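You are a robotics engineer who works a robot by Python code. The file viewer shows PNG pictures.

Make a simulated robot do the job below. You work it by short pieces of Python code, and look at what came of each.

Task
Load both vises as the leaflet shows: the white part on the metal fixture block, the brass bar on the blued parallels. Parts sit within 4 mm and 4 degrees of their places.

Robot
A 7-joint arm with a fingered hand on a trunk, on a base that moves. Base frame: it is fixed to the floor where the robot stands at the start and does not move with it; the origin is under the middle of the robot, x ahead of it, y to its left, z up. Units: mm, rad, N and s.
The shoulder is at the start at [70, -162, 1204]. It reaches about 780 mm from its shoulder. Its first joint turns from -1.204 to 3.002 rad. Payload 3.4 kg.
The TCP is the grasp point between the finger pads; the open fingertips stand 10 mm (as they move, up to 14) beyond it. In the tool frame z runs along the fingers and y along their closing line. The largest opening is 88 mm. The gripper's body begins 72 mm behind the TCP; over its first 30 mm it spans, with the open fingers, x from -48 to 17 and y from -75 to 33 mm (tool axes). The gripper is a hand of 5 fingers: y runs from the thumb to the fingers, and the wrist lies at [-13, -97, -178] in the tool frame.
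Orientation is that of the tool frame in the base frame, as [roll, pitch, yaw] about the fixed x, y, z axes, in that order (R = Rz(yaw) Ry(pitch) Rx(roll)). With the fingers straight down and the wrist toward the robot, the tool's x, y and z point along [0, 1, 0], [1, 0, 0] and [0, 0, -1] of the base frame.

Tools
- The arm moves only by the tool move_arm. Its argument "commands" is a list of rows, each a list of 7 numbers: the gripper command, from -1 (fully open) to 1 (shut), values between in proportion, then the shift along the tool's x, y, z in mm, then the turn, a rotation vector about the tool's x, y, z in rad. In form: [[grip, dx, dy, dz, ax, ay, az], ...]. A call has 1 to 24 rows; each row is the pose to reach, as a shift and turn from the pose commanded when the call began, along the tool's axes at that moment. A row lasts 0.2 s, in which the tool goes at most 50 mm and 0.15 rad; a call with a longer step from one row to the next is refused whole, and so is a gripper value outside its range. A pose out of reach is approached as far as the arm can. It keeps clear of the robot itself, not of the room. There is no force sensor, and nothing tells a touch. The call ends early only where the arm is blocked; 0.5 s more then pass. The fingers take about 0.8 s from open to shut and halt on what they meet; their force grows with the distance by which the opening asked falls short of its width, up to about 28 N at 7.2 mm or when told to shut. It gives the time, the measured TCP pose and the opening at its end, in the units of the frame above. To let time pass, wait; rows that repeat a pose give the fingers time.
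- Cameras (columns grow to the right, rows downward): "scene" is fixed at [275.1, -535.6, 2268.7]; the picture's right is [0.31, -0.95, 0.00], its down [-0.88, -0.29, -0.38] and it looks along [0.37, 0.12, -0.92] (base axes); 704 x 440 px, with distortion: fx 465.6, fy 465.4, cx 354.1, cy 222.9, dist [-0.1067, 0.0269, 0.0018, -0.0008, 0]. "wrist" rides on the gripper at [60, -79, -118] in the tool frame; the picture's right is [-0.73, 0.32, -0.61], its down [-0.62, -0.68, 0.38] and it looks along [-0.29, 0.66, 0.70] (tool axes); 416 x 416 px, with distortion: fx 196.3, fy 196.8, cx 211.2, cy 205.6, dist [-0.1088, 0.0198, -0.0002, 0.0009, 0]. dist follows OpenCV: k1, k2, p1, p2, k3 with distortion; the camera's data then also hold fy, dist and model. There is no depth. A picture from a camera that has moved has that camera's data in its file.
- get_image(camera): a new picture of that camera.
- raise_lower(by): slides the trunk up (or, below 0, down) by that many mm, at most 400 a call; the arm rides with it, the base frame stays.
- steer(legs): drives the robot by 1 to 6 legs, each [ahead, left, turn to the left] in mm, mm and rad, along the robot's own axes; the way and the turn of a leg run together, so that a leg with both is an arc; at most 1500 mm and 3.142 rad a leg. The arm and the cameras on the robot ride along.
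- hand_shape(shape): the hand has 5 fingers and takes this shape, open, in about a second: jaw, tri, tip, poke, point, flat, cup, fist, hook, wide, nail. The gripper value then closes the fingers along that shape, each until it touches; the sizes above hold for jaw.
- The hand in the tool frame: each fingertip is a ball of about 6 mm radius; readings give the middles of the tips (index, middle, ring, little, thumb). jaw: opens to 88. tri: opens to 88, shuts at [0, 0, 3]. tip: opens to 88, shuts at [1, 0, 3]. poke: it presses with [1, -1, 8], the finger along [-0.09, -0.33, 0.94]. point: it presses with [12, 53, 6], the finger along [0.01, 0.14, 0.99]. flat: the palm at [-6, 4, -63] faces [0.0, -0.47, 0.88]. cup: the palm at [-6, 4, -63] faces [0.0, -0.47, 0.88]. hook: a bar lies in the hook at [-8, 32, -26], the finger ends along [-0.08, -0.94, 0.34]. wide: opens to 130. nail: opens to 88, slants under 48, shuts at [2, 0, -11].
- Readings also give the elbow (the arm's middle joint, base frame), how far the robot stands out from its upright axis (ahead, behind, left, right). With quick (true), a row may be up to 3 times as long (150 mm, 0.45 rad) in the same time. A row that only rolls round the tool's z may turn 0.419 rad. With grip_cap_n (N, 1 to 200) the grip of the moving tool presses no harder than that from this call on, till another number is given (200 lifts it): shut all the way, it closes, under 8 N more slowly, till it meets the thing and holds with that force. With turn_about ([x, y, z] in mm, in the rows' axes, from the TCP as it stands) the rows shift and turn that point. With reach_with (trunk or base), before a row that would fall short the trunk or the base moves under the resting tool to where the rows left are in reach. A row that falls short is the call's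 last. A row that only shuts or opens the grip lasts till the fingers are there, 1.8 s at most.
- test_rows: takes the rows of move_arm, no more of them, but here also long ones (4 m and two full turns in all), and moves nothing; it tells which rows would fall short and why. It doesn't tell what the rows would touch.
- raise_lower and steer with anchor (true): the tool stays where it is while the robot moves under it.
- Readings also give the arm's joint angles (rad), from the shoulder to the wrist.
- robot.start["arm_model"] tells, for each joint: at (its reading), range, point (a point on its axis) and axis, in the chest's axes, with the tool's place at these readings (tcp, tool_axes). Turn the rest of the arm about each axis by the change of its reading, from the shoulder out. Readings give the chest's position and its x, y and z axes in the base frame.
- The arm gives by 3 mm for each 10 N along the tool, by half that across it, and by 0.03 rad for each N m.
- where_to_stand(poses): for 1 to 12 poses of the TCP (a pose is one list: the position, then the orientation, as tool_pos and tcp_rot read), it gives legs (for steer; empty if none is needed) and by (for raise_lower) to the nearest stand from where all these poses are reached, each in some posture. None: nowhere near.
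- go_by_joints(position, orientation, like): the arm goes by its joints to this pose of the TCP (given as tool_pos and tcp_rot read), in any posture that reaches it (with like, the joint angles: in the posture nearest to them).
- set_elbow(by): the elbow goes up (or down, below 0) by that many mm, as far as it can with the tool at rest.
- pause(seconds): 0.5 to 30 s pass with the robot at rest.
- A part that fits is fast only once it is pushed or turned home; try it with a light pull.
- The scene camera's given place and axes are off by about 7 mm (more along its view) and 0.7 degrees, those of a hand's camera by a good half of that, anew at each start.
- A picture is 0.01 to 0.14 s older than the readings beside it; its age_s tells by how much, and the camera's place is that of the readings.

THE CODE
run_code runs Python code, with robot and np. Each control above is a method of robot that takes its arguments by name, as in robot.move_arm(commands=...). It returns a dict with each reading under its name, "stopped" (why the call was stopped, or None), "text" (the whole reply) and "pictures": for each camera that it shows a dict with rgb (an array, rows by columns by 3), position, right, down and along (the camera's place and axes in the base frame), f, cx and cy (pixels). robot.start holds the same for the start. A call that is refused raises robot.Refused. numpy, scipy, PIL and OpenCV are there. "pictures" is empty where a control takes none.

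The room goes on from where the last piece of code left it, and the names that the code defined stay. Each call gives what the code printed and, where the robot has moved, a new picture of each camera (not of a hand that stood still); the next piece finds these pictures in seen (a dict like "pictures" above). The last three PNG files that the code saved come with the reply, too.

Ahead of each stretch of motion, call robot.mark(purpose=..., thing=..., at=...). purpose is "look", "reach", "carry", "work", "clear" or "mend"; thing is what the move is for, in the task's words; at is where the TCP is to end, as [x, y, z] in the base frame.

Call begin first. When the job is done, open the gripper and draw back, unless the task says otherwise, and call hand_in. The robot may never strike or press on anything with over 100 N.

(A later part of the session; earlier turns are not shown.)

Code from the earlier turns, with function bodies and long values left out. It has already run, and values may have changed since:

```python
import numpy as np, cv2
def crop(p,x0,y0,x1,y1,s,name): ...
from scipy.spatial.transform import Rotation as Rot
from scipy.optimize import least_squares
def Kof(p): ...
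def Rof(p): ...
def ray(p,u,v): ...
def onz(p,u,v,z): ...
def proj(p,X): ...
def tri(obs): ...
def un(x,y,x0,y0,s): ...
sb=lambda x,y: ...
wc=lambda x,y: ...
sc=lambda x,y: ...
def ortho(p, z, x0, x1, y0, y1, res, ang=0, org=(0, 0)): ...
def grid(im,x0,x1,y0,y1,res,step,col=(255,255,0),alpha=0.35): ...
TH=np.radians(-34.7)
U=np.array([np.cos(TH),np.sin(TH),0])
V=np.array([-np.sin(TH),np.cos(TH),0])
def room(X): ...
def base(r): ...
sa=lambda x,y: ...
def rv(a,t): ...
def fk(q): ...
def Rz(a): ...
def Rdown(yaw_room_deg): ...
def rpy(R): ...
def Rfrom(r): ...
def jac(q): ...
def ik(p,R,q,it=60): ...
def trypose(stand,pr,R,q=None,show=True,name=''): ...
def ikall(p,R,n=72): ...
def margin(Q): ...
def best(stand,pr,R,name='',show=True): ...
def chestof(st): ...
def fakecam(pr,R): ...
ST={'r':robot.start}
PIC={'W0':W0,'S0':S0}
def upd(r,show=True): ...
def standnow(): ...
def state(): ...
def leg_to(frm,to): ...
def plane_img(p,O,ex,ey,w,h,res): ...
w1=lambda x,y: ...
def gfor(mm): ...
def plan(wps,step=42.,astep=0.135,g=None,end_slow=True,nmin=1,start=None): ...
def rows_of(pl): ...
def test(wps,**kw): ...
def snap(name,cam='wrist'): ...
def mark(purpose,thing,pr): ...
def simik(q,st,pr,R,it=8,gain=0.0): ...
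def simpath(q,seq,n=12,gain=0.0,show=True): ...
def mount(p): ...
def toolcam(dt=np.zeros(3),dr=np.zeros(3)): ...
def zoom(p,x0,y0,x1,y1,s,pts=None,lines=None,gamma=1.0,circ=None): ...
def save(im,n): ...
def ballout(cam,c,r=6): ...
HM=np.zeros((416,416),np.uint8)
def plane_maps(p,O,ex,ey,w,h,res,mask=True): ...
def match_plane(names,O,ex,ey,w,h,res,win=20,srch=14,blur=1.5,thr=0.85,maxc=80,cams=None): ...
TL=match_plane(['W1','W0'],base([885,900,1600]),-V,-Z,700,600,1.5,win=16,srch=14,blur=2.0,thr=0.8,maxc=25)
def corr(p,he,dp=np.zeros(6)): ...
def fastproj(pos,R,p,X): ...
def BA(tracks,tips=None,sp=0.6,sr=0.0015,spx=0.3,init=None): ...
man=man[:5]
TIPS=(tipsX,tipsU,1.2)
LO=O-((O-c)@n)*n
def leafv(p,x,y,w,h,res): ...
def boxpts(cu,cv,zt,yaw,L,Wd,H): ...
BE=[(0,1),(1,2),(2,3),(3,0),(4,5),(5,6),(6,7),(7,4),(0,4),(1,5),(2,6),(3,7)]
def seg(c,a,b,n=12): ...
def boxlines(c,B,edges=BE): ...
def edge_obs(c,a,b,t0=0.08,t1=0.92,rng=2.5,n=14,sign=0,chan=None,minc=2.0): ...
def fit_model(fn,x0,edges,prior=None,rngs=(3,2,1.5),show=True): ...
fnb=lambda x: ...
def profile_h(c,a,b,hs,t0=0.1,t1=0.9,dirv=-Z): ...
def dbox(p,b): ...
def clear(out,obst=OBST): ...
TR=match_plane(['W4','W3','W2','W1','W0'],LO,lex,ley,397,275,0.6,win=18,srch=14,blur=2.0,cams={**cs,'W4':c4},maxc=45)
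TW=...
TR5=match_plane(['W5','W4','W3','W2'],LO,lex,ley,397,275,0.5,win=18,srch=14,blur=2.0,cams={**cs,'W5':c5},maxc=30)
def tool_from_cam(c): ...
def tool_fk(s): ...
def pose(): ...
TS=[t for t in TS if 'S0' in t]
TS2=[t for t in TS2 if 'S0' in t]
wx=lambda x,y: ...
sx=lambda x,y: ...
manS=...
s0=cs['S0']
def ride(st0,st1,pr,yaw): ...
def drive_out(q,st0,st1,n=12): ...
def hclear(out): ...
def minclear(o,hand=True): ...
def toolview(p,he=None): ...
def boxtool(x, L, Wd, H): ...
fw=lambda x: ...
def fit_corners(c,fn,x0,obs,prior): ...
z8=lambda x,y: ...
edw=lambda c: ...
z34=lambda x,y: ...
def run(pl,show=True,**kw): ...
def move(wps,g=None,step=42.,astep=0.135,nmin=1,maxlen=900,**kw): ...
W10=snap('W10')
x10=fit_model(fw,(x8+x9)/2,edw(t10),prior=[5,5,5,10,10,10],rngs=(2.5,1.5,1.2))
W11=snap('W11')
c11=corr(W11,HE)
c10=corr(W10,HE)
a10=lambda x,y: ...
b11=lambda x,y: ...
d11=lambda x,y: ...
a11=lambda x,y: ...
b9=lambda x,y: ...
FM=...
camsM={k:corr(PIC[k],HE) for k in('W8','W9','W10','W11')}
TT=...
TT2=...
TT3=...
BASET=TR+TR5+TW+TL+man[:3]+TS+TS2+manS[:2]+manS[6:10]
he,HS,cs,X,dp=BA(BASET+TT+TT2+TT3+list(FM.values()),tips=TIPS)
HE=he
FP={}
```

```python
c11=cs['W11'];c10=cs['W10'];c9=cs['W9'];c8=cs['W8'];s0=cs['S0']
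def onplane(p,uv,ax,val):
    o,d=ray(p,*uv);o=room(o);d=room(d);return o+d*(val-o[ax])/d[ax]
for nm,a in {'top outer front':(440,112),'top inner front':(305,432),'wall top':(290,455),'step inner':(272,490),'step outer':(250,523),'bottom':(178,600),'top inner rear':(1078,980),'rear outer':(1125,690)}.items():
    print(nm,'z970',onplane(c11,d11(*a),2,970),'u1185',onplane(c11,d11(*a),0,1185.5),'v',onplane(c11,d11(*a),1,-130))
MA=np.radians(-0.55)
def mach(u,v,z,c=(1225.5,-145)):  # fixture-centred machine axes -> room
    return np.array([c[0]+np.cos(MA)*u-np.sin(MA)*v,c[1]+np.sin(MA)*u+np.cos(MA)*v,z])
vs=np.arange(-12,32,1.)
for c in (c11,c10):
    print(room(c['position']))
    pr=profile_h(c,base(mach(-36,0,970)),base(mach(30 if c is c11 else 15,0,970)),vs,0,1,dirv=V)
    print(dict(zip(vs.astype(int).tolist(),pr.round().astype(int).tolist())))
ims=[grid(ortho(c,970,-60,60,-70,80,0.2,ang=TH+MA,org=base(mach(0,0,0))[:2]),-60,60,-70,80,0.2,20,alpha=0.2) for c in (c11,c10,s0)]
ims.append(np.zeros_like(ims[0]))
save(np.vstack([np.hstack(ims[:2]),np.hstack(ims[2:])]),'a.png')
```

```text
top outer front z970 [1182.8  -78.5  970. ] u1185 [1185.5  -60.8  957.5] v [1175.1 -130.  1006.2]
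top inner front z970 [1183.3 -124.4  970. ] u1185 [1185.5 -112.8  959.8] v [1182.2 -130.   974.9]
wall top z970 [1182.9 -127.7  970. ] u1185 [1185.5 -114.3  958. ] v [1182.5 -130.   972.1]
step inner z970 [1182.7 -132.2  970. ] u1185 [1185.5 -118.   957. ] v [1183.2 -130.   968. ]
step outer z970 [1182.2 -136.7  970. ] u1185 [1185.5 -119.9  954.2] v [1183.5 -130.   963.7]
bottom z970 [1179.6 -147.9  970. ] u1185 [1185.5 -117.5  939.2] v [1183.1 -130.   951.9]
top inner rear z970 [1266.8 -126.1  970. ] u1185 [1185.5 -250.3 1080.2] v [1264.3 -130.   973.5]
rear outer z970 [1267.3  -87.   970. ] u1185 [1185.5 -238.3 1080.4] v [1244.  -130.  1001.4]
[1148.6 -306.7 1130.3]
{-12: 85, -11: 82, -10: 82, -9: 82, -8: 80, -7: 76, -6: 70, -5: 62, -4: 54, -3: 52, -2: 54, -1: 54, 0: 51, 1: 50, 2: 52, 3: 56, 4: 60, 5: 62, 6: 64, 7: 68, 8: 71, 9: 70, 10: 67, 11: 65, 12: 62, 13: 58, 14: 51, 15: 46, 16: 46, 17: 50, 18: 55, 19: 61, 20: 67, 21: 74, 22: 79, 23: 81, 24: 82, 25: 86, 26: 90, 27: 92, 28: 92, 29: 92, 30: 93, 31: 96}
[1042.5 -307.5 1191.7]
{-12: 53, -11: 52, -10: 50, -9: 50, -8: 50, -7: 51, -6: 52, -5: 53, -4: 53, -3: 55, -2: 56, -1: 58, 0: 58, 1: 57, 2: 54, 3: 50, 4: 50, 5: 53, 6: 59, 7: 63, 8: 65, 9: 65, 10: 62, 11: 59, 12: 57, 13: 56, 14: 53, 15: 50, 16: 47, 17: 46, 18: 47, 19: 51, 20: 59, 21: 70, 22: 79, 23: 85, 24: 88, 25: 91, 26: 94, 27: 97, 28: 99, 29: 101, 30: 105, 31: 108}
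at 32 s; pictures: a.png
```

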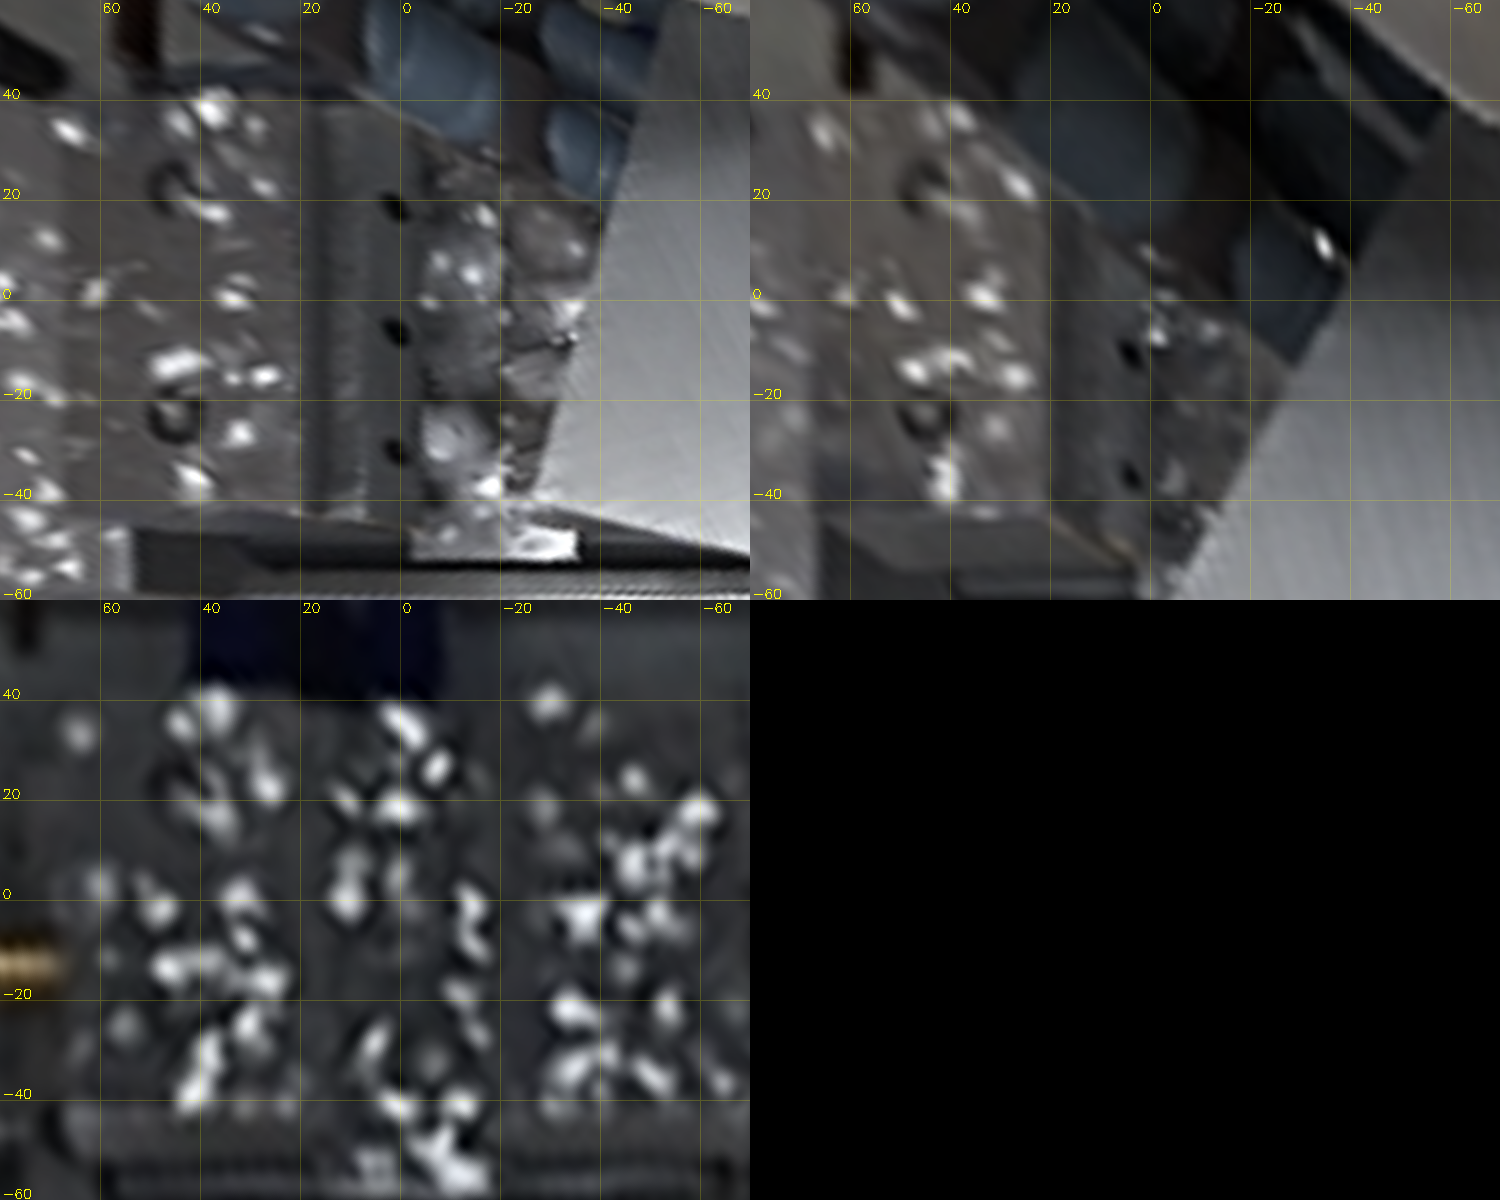

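```python
def tool_for(x,centre_top,yaw_deg):
    """tool pose putting the held box (pose x in tool) level, top centre at centre_top (room), its y axis at yaw_deg (room)"""
    Rp=Rdown(yaw_deg);Rh=Rot.from_rotvec(np.radians(x[3:6])).as_matrix();Rt=Rp@Rh.T
    return room(base(centre_top)-Rt@x[:3]),Rt
t11=toolview(W11)
x11=fit_model(fw,x10,edw(t11),prior=[5,5,5,10,10,10],rngs=(2.5,1.5,1.2))
FC=np.array([1224.9,-145.0]);MY=-0.55
pt_,Rt_=tool_for(x11,[FC[0],FC[1],970+11+12],90+MY);print(pt_)
mark('carry','white part',pt_-[0,0,12])
move([(pt_+[0,-30,12],Rdown(88)),(pt_,Rt_)],step=26,astep=0.08)
W12=snap('W12');c12=corr(W12,HE);t12=toolview(W12)
x12=fit_model(fw,x11,edw(t12),prior=[5,5,5,10,10,10],rngs=(2.5,1.5,1.2))
def jawlines(c,cen=None,yaw=None):
    cen=FC if cen is None else cen
    f=lambda u,v,z:base(mach(u,v,z,cen));L=[]
    for s in(1,-1):
        q=[f(-41.7,s*20.7,970),f(41.7,s*20.7,970),f(41.7,s*66.5,970),f(-41.7,s*66.5,970)]
        L+=[(seg(c,q[i],q[(i+1)%4]),(0,255,0)) for i in range(4)]
        L+=[(seg(c,f(-41.7,s*20.7,970),f(-41.7,s*20.7,963.5)),(0,255,0)),(seg(c,f(-41.7,s*15,963.5),f(-41.7,s*20.7,963.5)),(0,255,0)),(seg(c,f(-41.7,s*15,963.5),f(-41.7,s*15,952)),(0,255,0))]
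    return L
save(zoom(c12,100,130,300,340,6.5,gamma=0.7,lines=jawlines(c12)+boxlines(t12,fw(x12),BE[:5]),pts=proj(c12,base([FP['cb1'],FP['cb2'],FP['wedgeTR'],FP['baseNR'],FP['baseNL'],FP['wedgeNR']]))),'a.png')
save(zoom(c12,100,130,300,340,6.5,gamma=0.7),'b.png')
```

```text
fit [-5.07, -1.54, -1.1, 0.7, 2.02, 2.22]
  sd [0.08, 0.21, 0.33, 0.4, 0.37, 0.25]
  res [(3, 0, 14, -0.01), (0, 1, 14, -0.0), (2, 3, 13, -0.04), (1, 2, 6, 0.02), (4, 5, 8, 0.09), (4, 5, 5, 0.0)]
[1219.8 -143.6  991.7]
t 34.0 tcp(room) [1219.8 -142.5  992.8] yaw 91.60 zdir [0.033, 0.019, -0.999] gap 28.5 stopped None
   stand [ 554.  -208.    48.1 1288.1] q [1.524, 1.234, -2.004, 1.056, 2.52, -0.859, -1.395] elbow [1011.3 -355.9 1270.2] out [550.0, 261.0, 261.0, 588.0]
fit [-5.09, -1.57, -1.29, 1.3, 2.21, 2.23]
  sd [0.08, 0.21, 0.33, 0.4, 0.35, 0.24]
  res [(3, 0, 14, -0.0), (0, 1, 14, -0.0), (2, 3, 14, -0.0), (1, 2, 5, -0.01), (4, 5, 8, 0.02), (4, 5, 5, 0.02)]
at 34 s; pictures: scene, wrist, a.png, b.png
```

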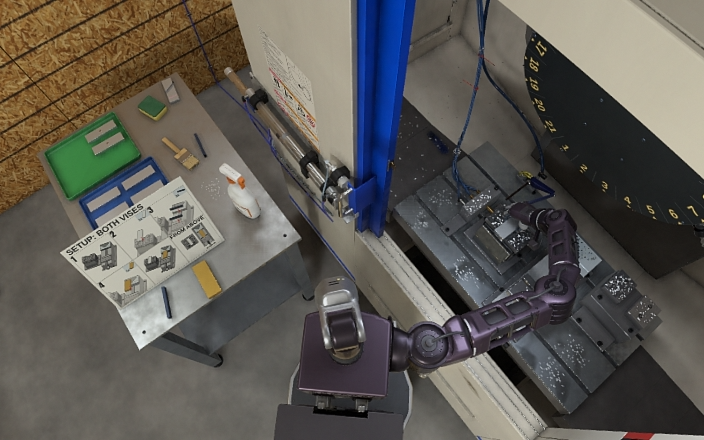

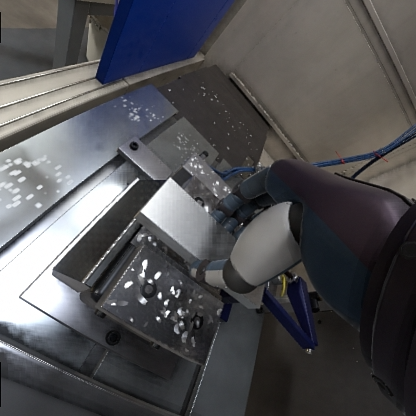

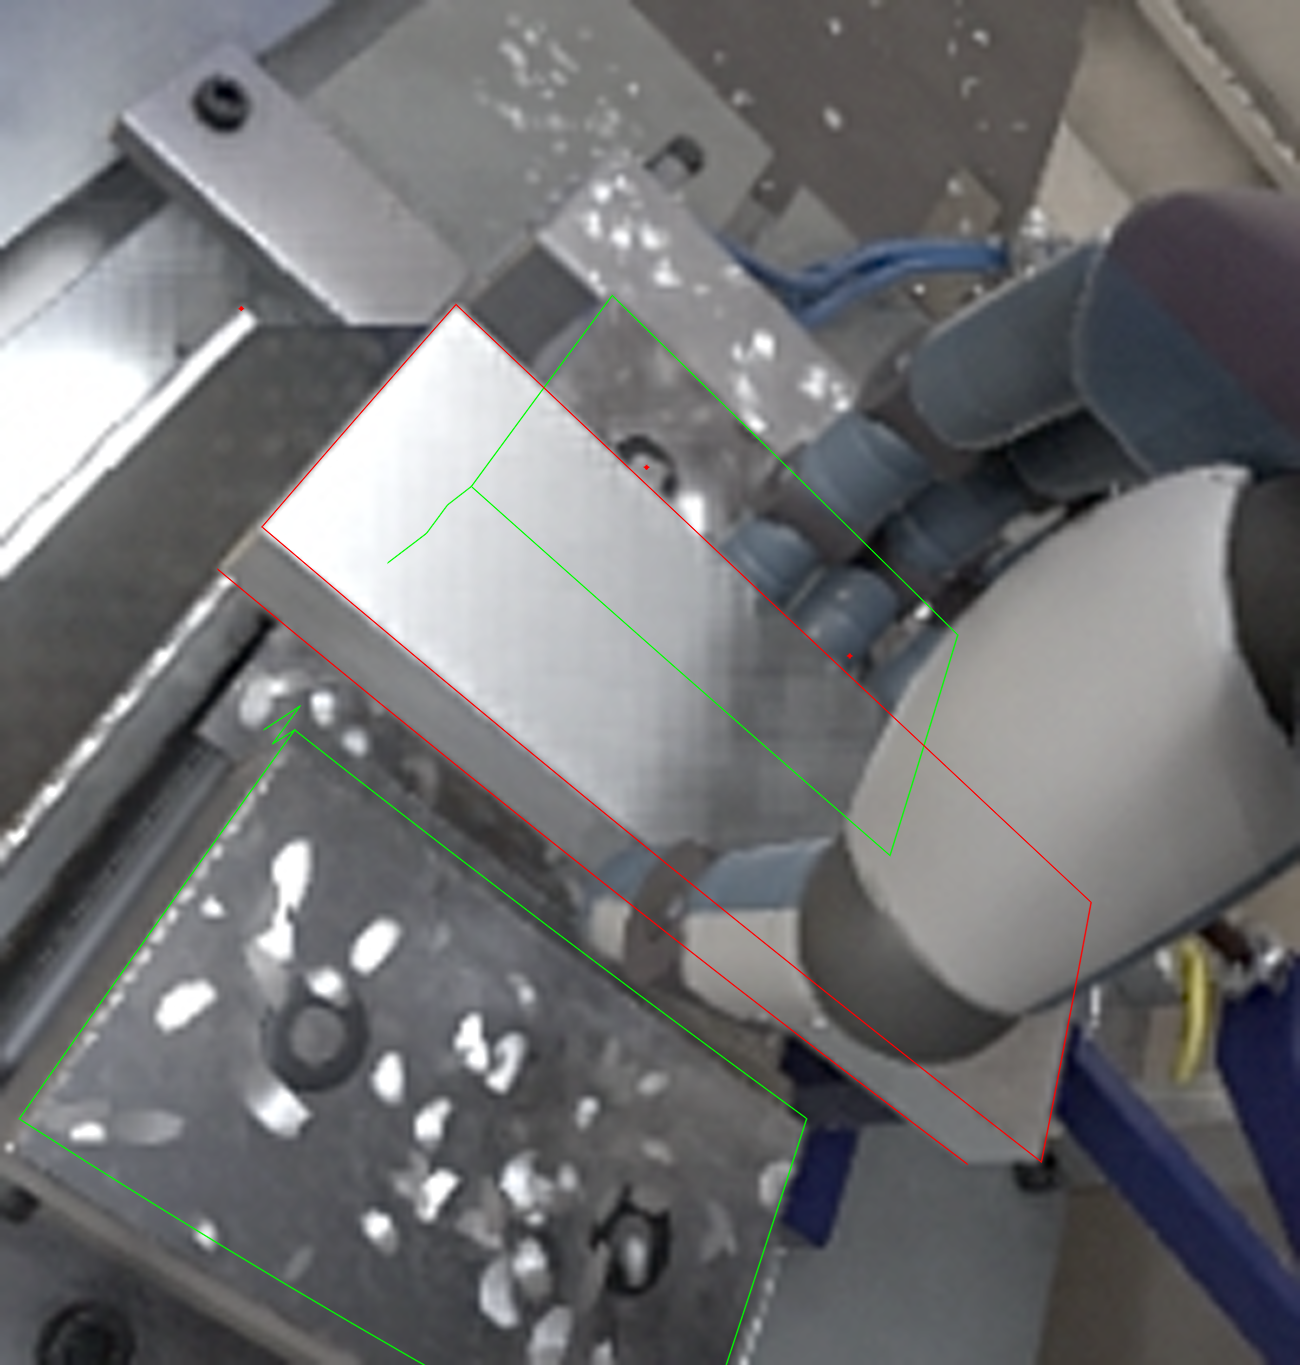

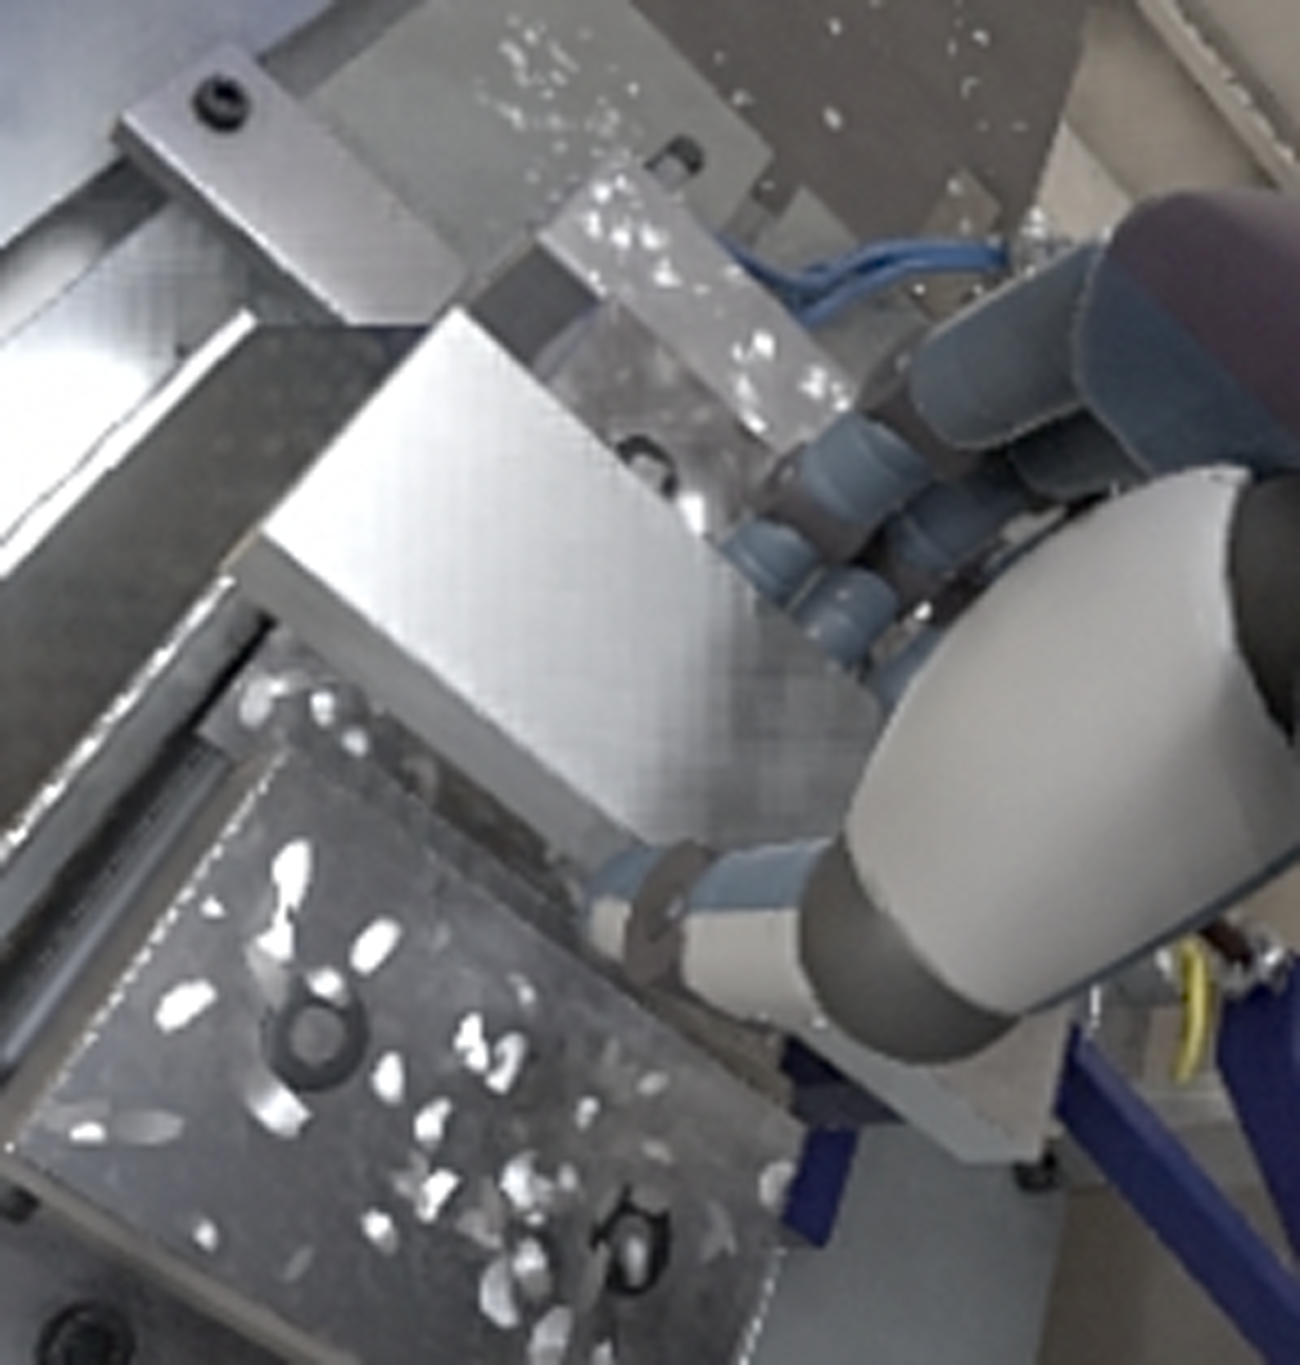

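```python
e12=lambda x,y:un(x,y,100,130,6.5)
FM['manbolt']['W12']=e12(221,102);FM['cb1']['W12']=e12(646,467);FM['mancorner']['W12']=e12(537,237);FM['baseNL']['W12']=e12(246,310);FM['boltR']['W12']=e12(85,1347)
camsM={k:cs[k] for k in('W8','W9','W10','W11','S0')};camsM['W12']=c12
T12=match_plane(['W12','W11','W9','W10','S0'],base([1000,200,862]),U,-V,450,470,1.0,win=14,srch=10,blur=1.5,cams=camsM,maxc=40,thr=0.75);T12=[t for t in T12 if 'W12' in t]
T12b=match_plane(['W12','W11','W9'],base([1000,700,830]),U,-V,500,520,1.6,win=14,srch=10,blur=1.5,cams=camsM,maxc=30,thr=0.75);T12b=[t for t in T12b if 'W12' in t]
print(len(T12),len(T12b))
MACHT=TT+TT2+TT3+T12+T12b
he,HS,cs,X,dp=BA(BASET+MACHT+list(FM.values()),tips=TIPS);HE=he
for (k,t),x in zip(FM.items(),X[-len(FM):]):
    FP[k]=room(x)
    if 'W12' in t or k in('cb2','hole2'): print(k,room(x),[round(float(np.linalg.norm(proj(cs[c],x)[0]-uv)),1) for c,uv in t.items()])
print(dict(zip(sorted(cs),np.round(dp,3).tolist()))['W12'])
c12=cs['W12'];c11=cs['W11']
for z in (969,970,971): print(z,[room(onz(c12,*e12(*a),z))[:2] for a in[(315,1037),(634,1242),(646,467)]],[room(onz(c11,*d11(*a),z))[:2] for a in[(569,386),(958,672)]])
vs=np.arange(-28,-12,1.)
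print(dict(zip(vs.astype(int).tolist(),profile_h(c12,base(mach(-15,0,970,FC)),base(mach(38,0,970,FC)),vs,0,1,dirv=V).round().astype(int).tolist())))
t12=toolview(W12);x12=fit_model(fw,x12,edw(t12),prior=[5,5,5,10,10,10],rngs=(1.5,1.2))
def held_room(c,x,fn):
    pt,Rt=tool_from_cam(c);Bw=room(fn(x)@Rt.T+pt);e=(Bw[1]+Bw[2]-Bw[0]-Bw[3])/2
    print('held top centre',Bw[:4].mean(0),'axis heading %.2f'%np.degrees(np.arctan2(e[1],e[0])),'bottom z',Bw[4:,2],'tool',room(pt));return Bw
Bw=held_room(c12,x12,fw)
ims=[grid(ortho(c,970,-60,60,-80,80,0.2,ang=TH+MA,org=base(mach(0,0,0,FC))[:2]),-60,60,-80,80,0.2,20,alpha=0.15) for c in (c11,c12)]
save((255*(np.hstack(ims)/255.)**0.7).astype(np.uint8),'a.png')
```

```text
19 17
median px 0.05 he [-2.9, 1.38, 3.15] [-0.0002, -0.0069, -0.0] sd [0.5663, 0.6258, 1.2087, 0.0014, 0.0011, 0.0009]
scene [-1.1588, -5.1806, 3.9571, -0.0026, -0.0032, 0.007]
manbolt [1102.4  -15.2  872.9] [0.3, 0.2, 0.2, 0.1, 0.2, 0.1, 0.1]
hole2 [1225.  -130.3  956.4] [0.2, 0.0, 0.1]
cb1 [1203.   -99.7  969.8] [0.2, 0.2, 0.0, 0.0]
cb2 [1248.7  -98.4  968.3] [0.1, 0.2, 0.1]
mancorner [1172.8  -35.7  929. ] [0.0, 0.0, 0.3, 0.2]
baseNL [1138.9  -54.8  873.1] [0.2, 0.1, 0.2, 0.3, 0.5]
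boltR [1226.3 -222.6  876.4] [0.1, 0.2, 0.1]
[-0.219, -0.086, 0.512, -0.001, -0.0, 0.001]
969 [array([1203.2, -190.5]), array([1248.9, -190.4]), array([1203.2,  -99. ])] [array([1203.2,  -98.6]), array([1248.4,  -99.1])]
970 [array([1202.9, -190.8]), array([1248.2, -190.7]), array([1202.9,  -99.9])] [array([1202.9,  -99.9]), array([1247.8, -100.4])]
971 [array([1202.5, -191. ]), array([1247.5, -190.9]), array([1202.6, -100.8])] [array([1202.5, -101.2]), array([1247.2, -101.7])]
{-28: 71, -27: 68, -26: 70, -25: 68, -24: 64, -23: 65, -22: 56, -21: 38, -20: 43, -19: 50, -18: 51, -17: 46, -16: 51, -15: 61, -14: 63, -13: 67}
fit [-5.1, -1.42, -1.18, 1.33, 2.19, 2.25]
  sd [0.08, 0.21, 0.33, 0.4, 0.35, 0.24]
  res [(3, 0, 14, 0.01), (0, 1, 14, -0.0), (2, 3, 14, -0.02), (1, 2, 5, -0.01), (4, 5, 8, 0.02), (4, 5, 5, 0.0)]
held top centre [1225.1 -144.2  994.1] axis heading -0.68 bottom z [982.6 981.8 981.7 982.4] tool [1220.  -142.9  992.8]
at 34 s; pictures: a.png
```

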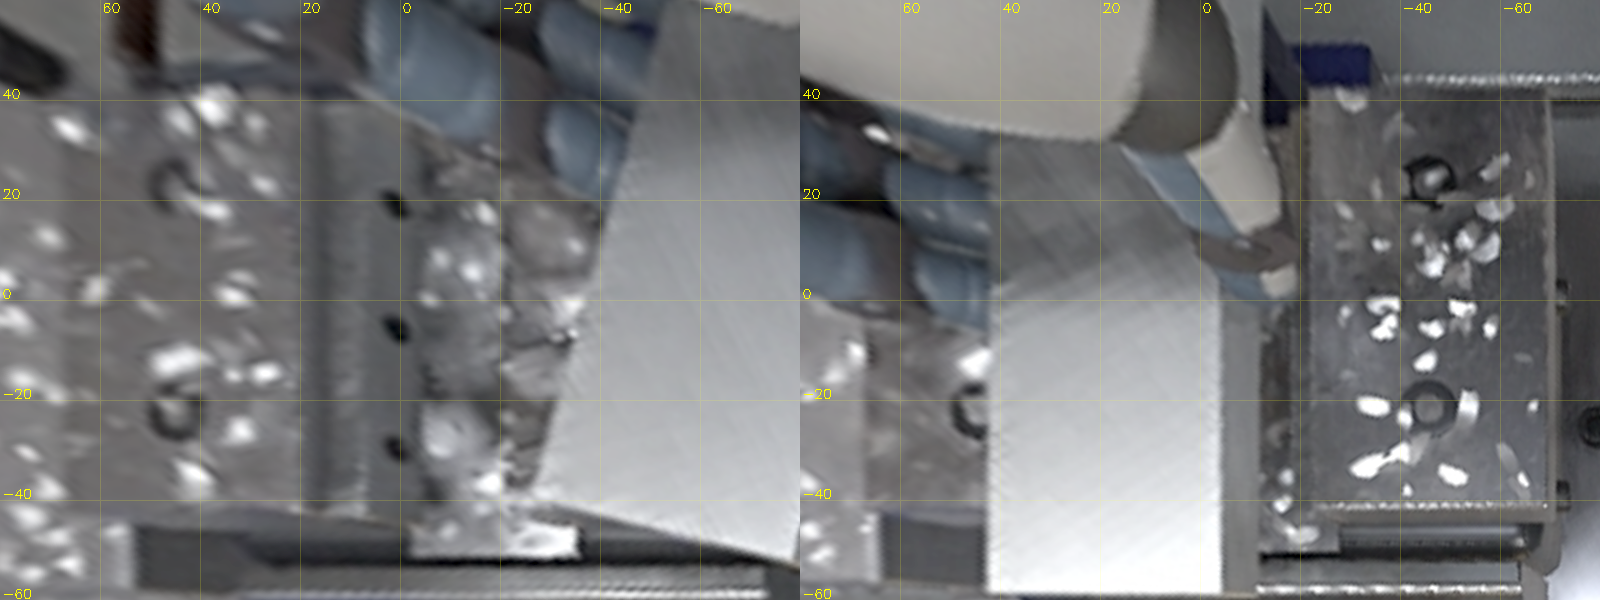

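```python
def rel(d_room,n=2,g=None,dyaw=0.0,**kw):
    p0,Ra=pose();g=ST['g'] if g is None else g
    fr=np.sin(np.linspace(0,np.pi/2,n+1)[1:])
    return run([(p0+base(d_room)*f,Rz(np.radians(dyaw)*f)@Ra,g) for f in fr],**kw)
FC=np.array([1225.4,-145.5])
mark('carry','white part',[1220.3,-144.2,979])
p0,Ra=pose()
run([(p0+base(d),Rz(np.radians(0.25))@Ra,1.0) for d in([0.3,-1.3,-5],[0.3,-1.3,-10.5],[0.3,-1.3,-14])])
print(ST['r']['fingertips'])
W13=snap('W13');c13=corr(W13,HE);t13=toolview(W13)
x13=fit_model(fw,x12,edw(t13),prior=[5,5,5,10,10,10],rngs=(2.5,1.5,1.2))
Bw=held_room(c13,x13,fw)
print([room(onz(c13,*e12(*a),970))[:2] for a in[(315,1037)]])
save(zoom(c13,100,130,300,340,6.5,gamma=0.7,lines=jawlines(c13)[7:]),'a.png')
```

```text
t 35.0 tcp(room) [1220.  -144.2  979.6] yaw 91.98 zdir [0.04, 0.017, -0.999] gap 28.2 stopped None
   stand [ 553.7 -208.4   48.1 1288.2] q [1.473, 1.218, -1.984, 1.028, 2.548, -0.845, -1.44] elbow [1014.3 -356.7 1267.2] out [549.0, 261.0, 261.0, 588.0]
[[4.8, 20.1, 3.6], [-9.2, 21.3, 3.8], [-22.6, 21.1, 0.0], [-36.5, 15.9, -10.1], [0.3, -24.2, 2.2]]
fit [-4.93, -1.44, -1.12, 1.35, 2.08, 1.22]
  sd [0.08, 0.21, 0.33, 0.4, 0.36, 0.25]
  res [(3, 0, 14, -0.01), (0, 1, 14, -0.05), (2, 3, 13, 0.01), (1, 2, 6, -0.04), (4, 5, 8, 0.07), (4, 5, 5, -0.02)]
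held top centre [1224.1 -145.1  981.7] axis heading 0.82 bottom z [969.7 969.9 969.7 969.4] tool [1219.1 -143.8  980.4]
[array([1198.4, -195.2])]
at 35 s; pictures: scene, wrist, a.png
```

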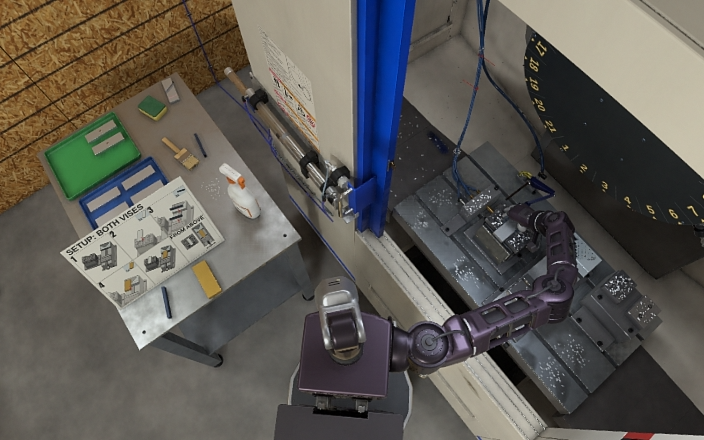

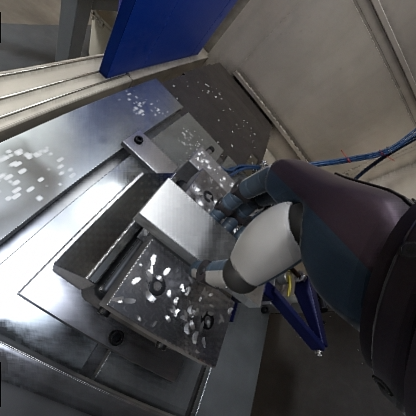

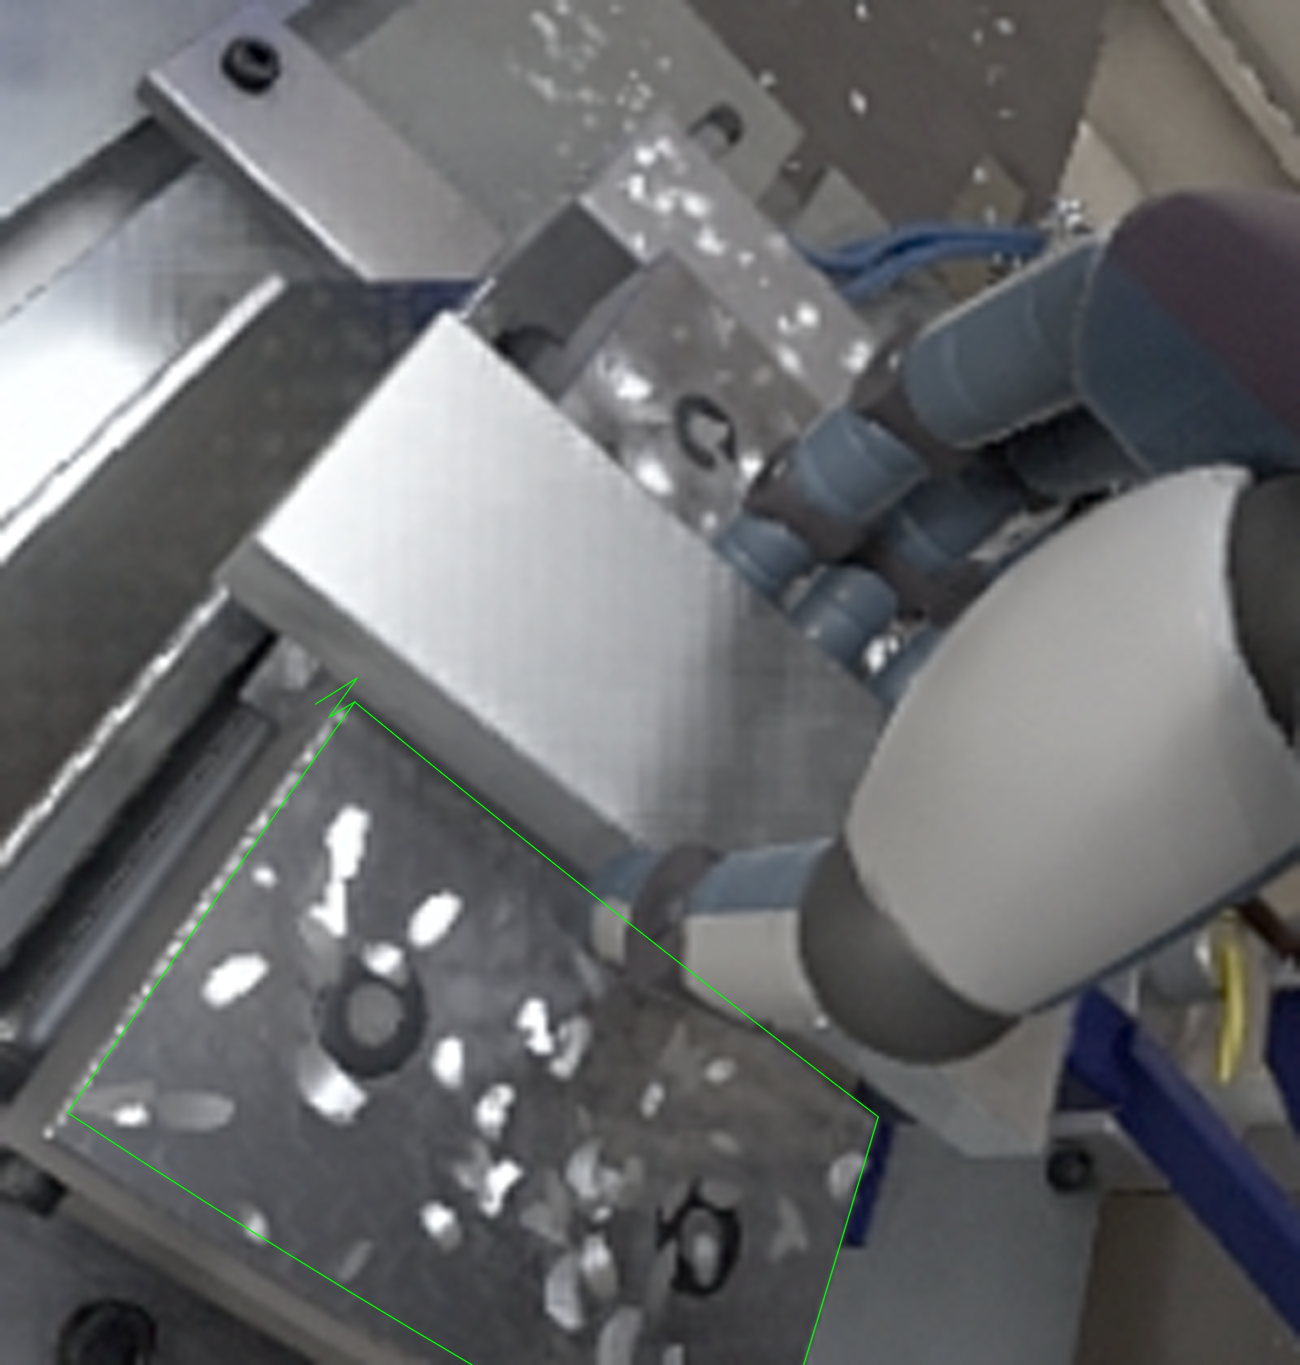

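```python
def pnp(p,Xr,uv,sp=0.7,sr=0.0015,spx=0.3):
    Xb=base(Xr);uv=np.array(uv)
    s=least_squares(lambda d:np.r_[((proj(corr(p,HE,d),Xb)-uv)/spx).ravel(),d[:3]/sp,d[3:]/sr],np.zeros(6),x_scale=[1,1,1,.003,.003,.003],loss='soft_l1')
    c=corr(p,HE,s.x);print('pnp',np.round(s.x,4).tolist(),'res',np.round(np.linalg.norm(proj(c,Xb)-uv,axis=1),1).tolist());return c
FP['cb3']=room(onz(c12,*e12(315,1037),970));FP['cb4']=room(onz(c12,*e12(634,1242),970))
c13=pnp(W13,[FP[k] for k in('cb1','cb3','cb4','manbolt','mancorner','boltR')],[e12(*a) for a in[(705,432),(373,1017),(701,1243),(251,65),(579,199),(107,1345)]])
Bw=held_room(c13,x13,fw)
Rm=Rz(np.radians(-0.4))
print((Bw[4:]-[FC[0],FC[1],0])@Rm)
```

```text
pnp [0.2792, -0.1594, 0.0302, -0.0005, 0.0006, -0.0002] res [0.2, 0.3, 0.6, 0.1, 0.7, 0.2]
held top centre [1224.5 -145.1  981.8] axis heading 0.79 bottom z [969.7 970.  969.8 969.5] tool [1219.5 -143.8  980.5]
[[-60.5 -20.  969.7]
 [ 59.5 -17.5 970. ]
 [ 58.7  20.5 969.8]
 [-61.3  18.  969.5]]
at 35 s; pictures: none, as the robot has not moved
```

```python
p0,Ra=pose();pt_=p0+base([0.6,-0.3,-2.2]);Rt_=Rz(np.radians(-1.0))@Ra
mark('carry','white part',room(pt_))
run([(pt_,Rt_,1.0),(pt_,Rt_,1.0)],show=True)
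mark('clear','white part',room(pt_)+[0,0,25])
p1,R1=pose()
run([(p1,R1,gfor(40)),(p1,R1,gfor(50)),(p1+[0,0,10],R1,gfor(54)),(p1+[0,0,25],R1,gfor(54))])
W14=snap('W14');c14=corr(W14,HE)
fnw=lambda x:boxpts(*x)
B=fnw([FC[0],FC[1],975.7,-0.4,120,38,12])
save(zoom(c14,100,130,300,340,6.5,gamma=0.7,lines=boxlines(c14,B,BE[:4])),'a.png')
```

```text
t 35.4 tcp(room) [1219.9 -144.2  979.9] yaw 91.03 zdir [0.04, 0.02, -0.999] gap 28.2 stopped None
   stand [ 553.3 -208.6   48.1 1289.5] q [1.47, 1.22, -1.984, 1.033, 2.55, -0.831, -1.428] elbow [1014.8 -358.5 1266.2] out [549.0, 261.0, 261.0, 587.0]
t 37.6 tcp(room) [1220.4 -145.2 1001.1] yaw 91.00 zdir [0.039, 0.016, -0.999] gap 56.7 stopped None
   stand [ 553.6 -208.8   48.1 1289.1] q [1.538, 1.251, -1.983, 1.08, 2.473, -0.86, -1.353] elbow [1011.1 -361.  1275.5] out [553.0, 261.0, 261.0, 588.0]
at 38 s; pictures: scene, wrist, a.png
```

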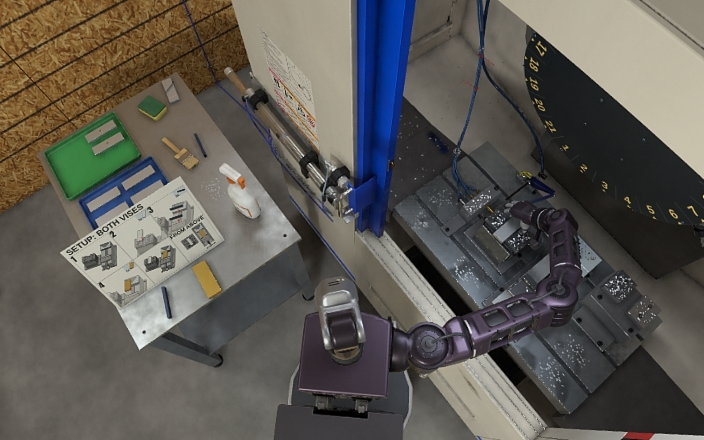

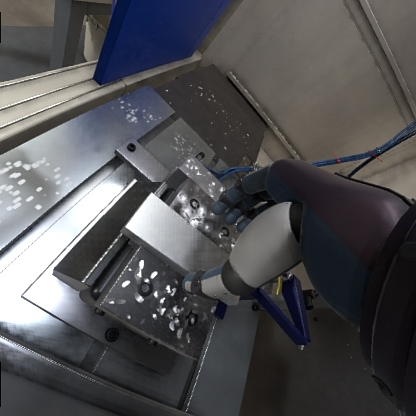

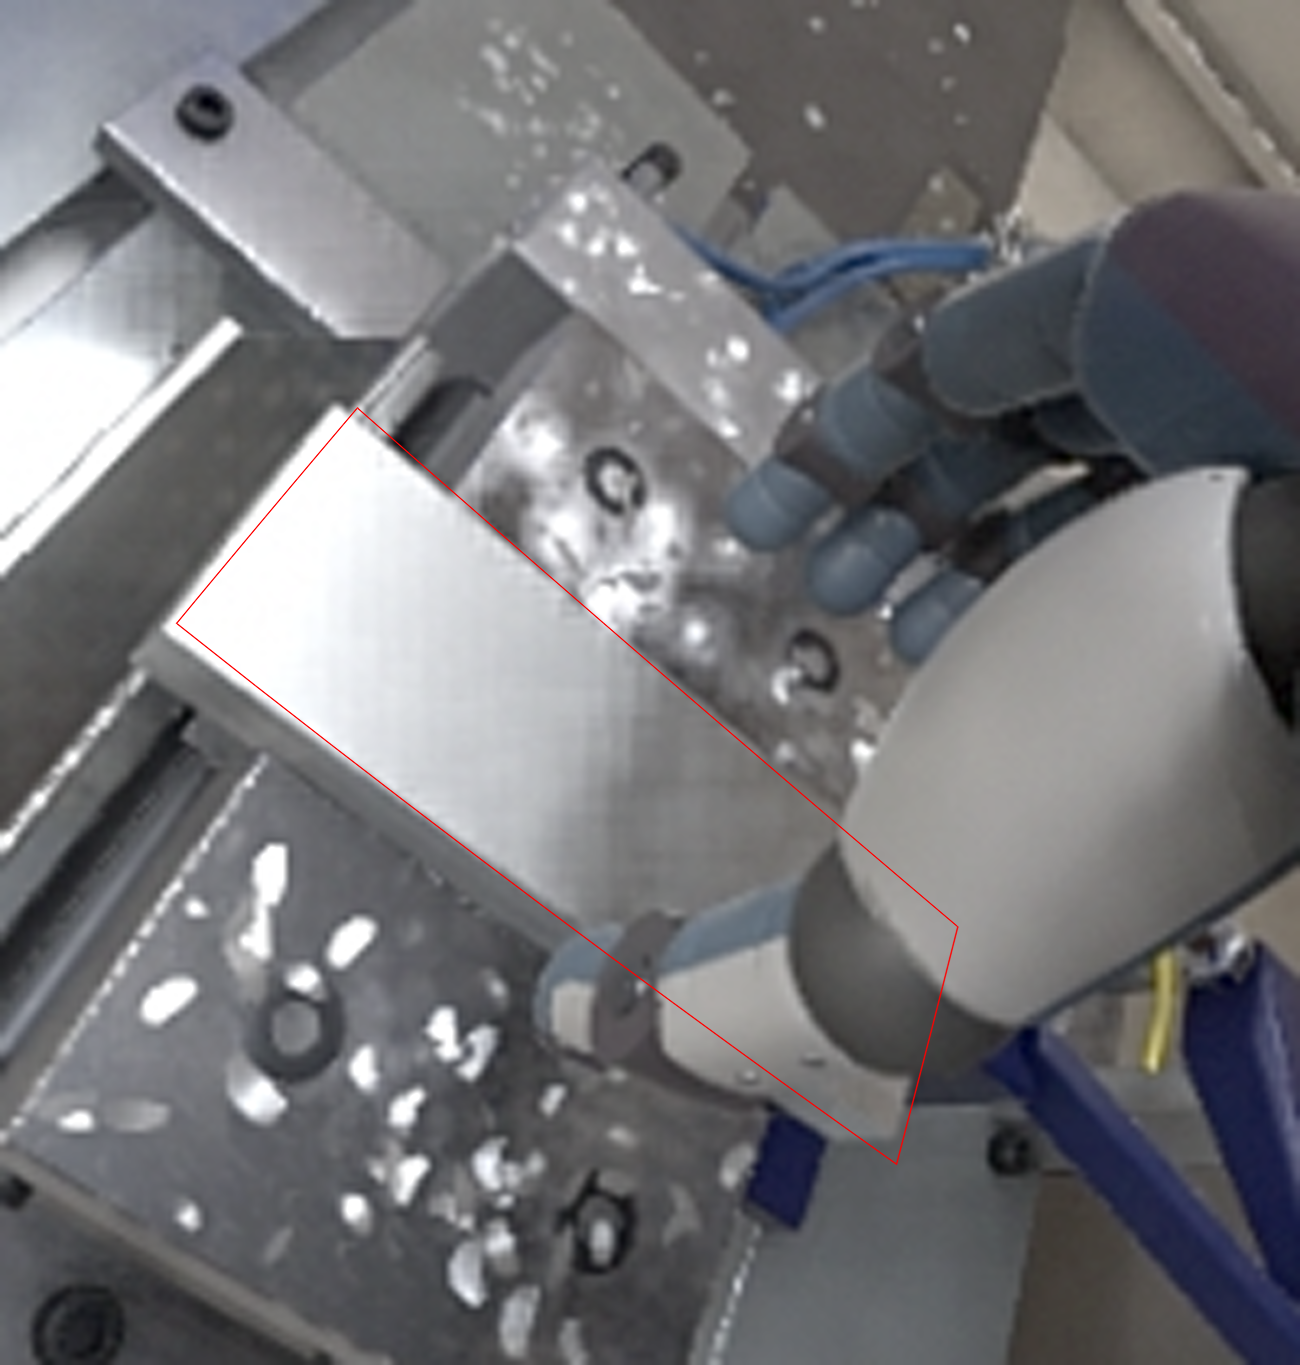

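```python
c14=pnp(W14,[FP[k] for k in('cb1','cb2','cb3','cb4','manbolt','mancorner','boltR')],[e12(*a) for a in[(614,480),(812,661),(295,1028),(601,1226),(204,111),(510,246),(78,1330)]])
def box6(x,L,Wd,H):
    R=Rot.from_euler('xyz',np.radians(x[3:6])).as_matrix()
    top=np.array([[sx*L/2,sy*Wd/2,0] for sx,sy in((-1,-1),(1,-1),(1,1),(-1,1))],float)
    return base(np.vstack([top,top-[0,0,H]])@R.T+x[:3])
f6=lambda x:box6(x,120,38,12)
xs=fit_corners(c14,f6,np.array([FC[0],FC[1],975.7,0,0,-0.4]),[(0,e12(163,617)),(3,e12(338,406)),(1,e12(893,1138)),(4,e12(133,657))],np.array([5,5,5,3,3,3.]));print(xs)
ed=[(c14,3,0,{}),(c14,0,1,dict(t1=0.4)),(c14,2,3,dict(t0=0.72)),(c14,1,2,dict(t0=0.04,t1=0.22,n=5)),(c14,0,1,dict(t0=0.88,t1=0.97,n=4)),(c14,2,3,dict(t0=0.33,t1=0.5,n=6))]
xs=fit_model(f6,xs,ed,prior=[5,5,5,3,3,3],rngs=(1.5,1.2))
save(zoom(c14,100,130,300,340,6.5,gamma=0.7,lines=boxlines(c14,f6(xs),BE[:5])),'a.png')
# leaflet plan from the closest views
XL=X[:len(TR)];c=XL.mean(0);u_,s_,vt=np.linalg.svd(XL-c);n=vt[2];n=n if n[2]>0 else -n
LO=LO-((LO-c)@n)*n
ims=[leafv(cs[k],270,170,100,95,0.07).astype(float) for k in('W3','W5')]
PLAN=((ims[0]+ims[1])/2).astype(np.uint8);save(PLAN,'b.png')
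```

```text
pnp [0.1664, -0.4196, 0.4789, -0.0007, 0.0013, 0.0003] res [0.3, 0.5, 0.6, 0.1, 0.2, 0.8, 0.2]
[1224.5 -143.9  974.2   -1.2   -1.     0.7]
fit [1224.3, -144.63, 975.82, -0.31, -0.0, 1.93]
  sd [0.12, 0.37, 0.6, 0.68, 0.65, 0.34]
  res [(3, 0, 14, 0.01), (0, 1, 14, -0.01), (2, 3, 14, -0.0), (1, 2, 5, -0.03), (0, 1, 3, -0.04), (2, 3, 6, -0.02)]
at 38 s; pictures: a.png, b.png
```

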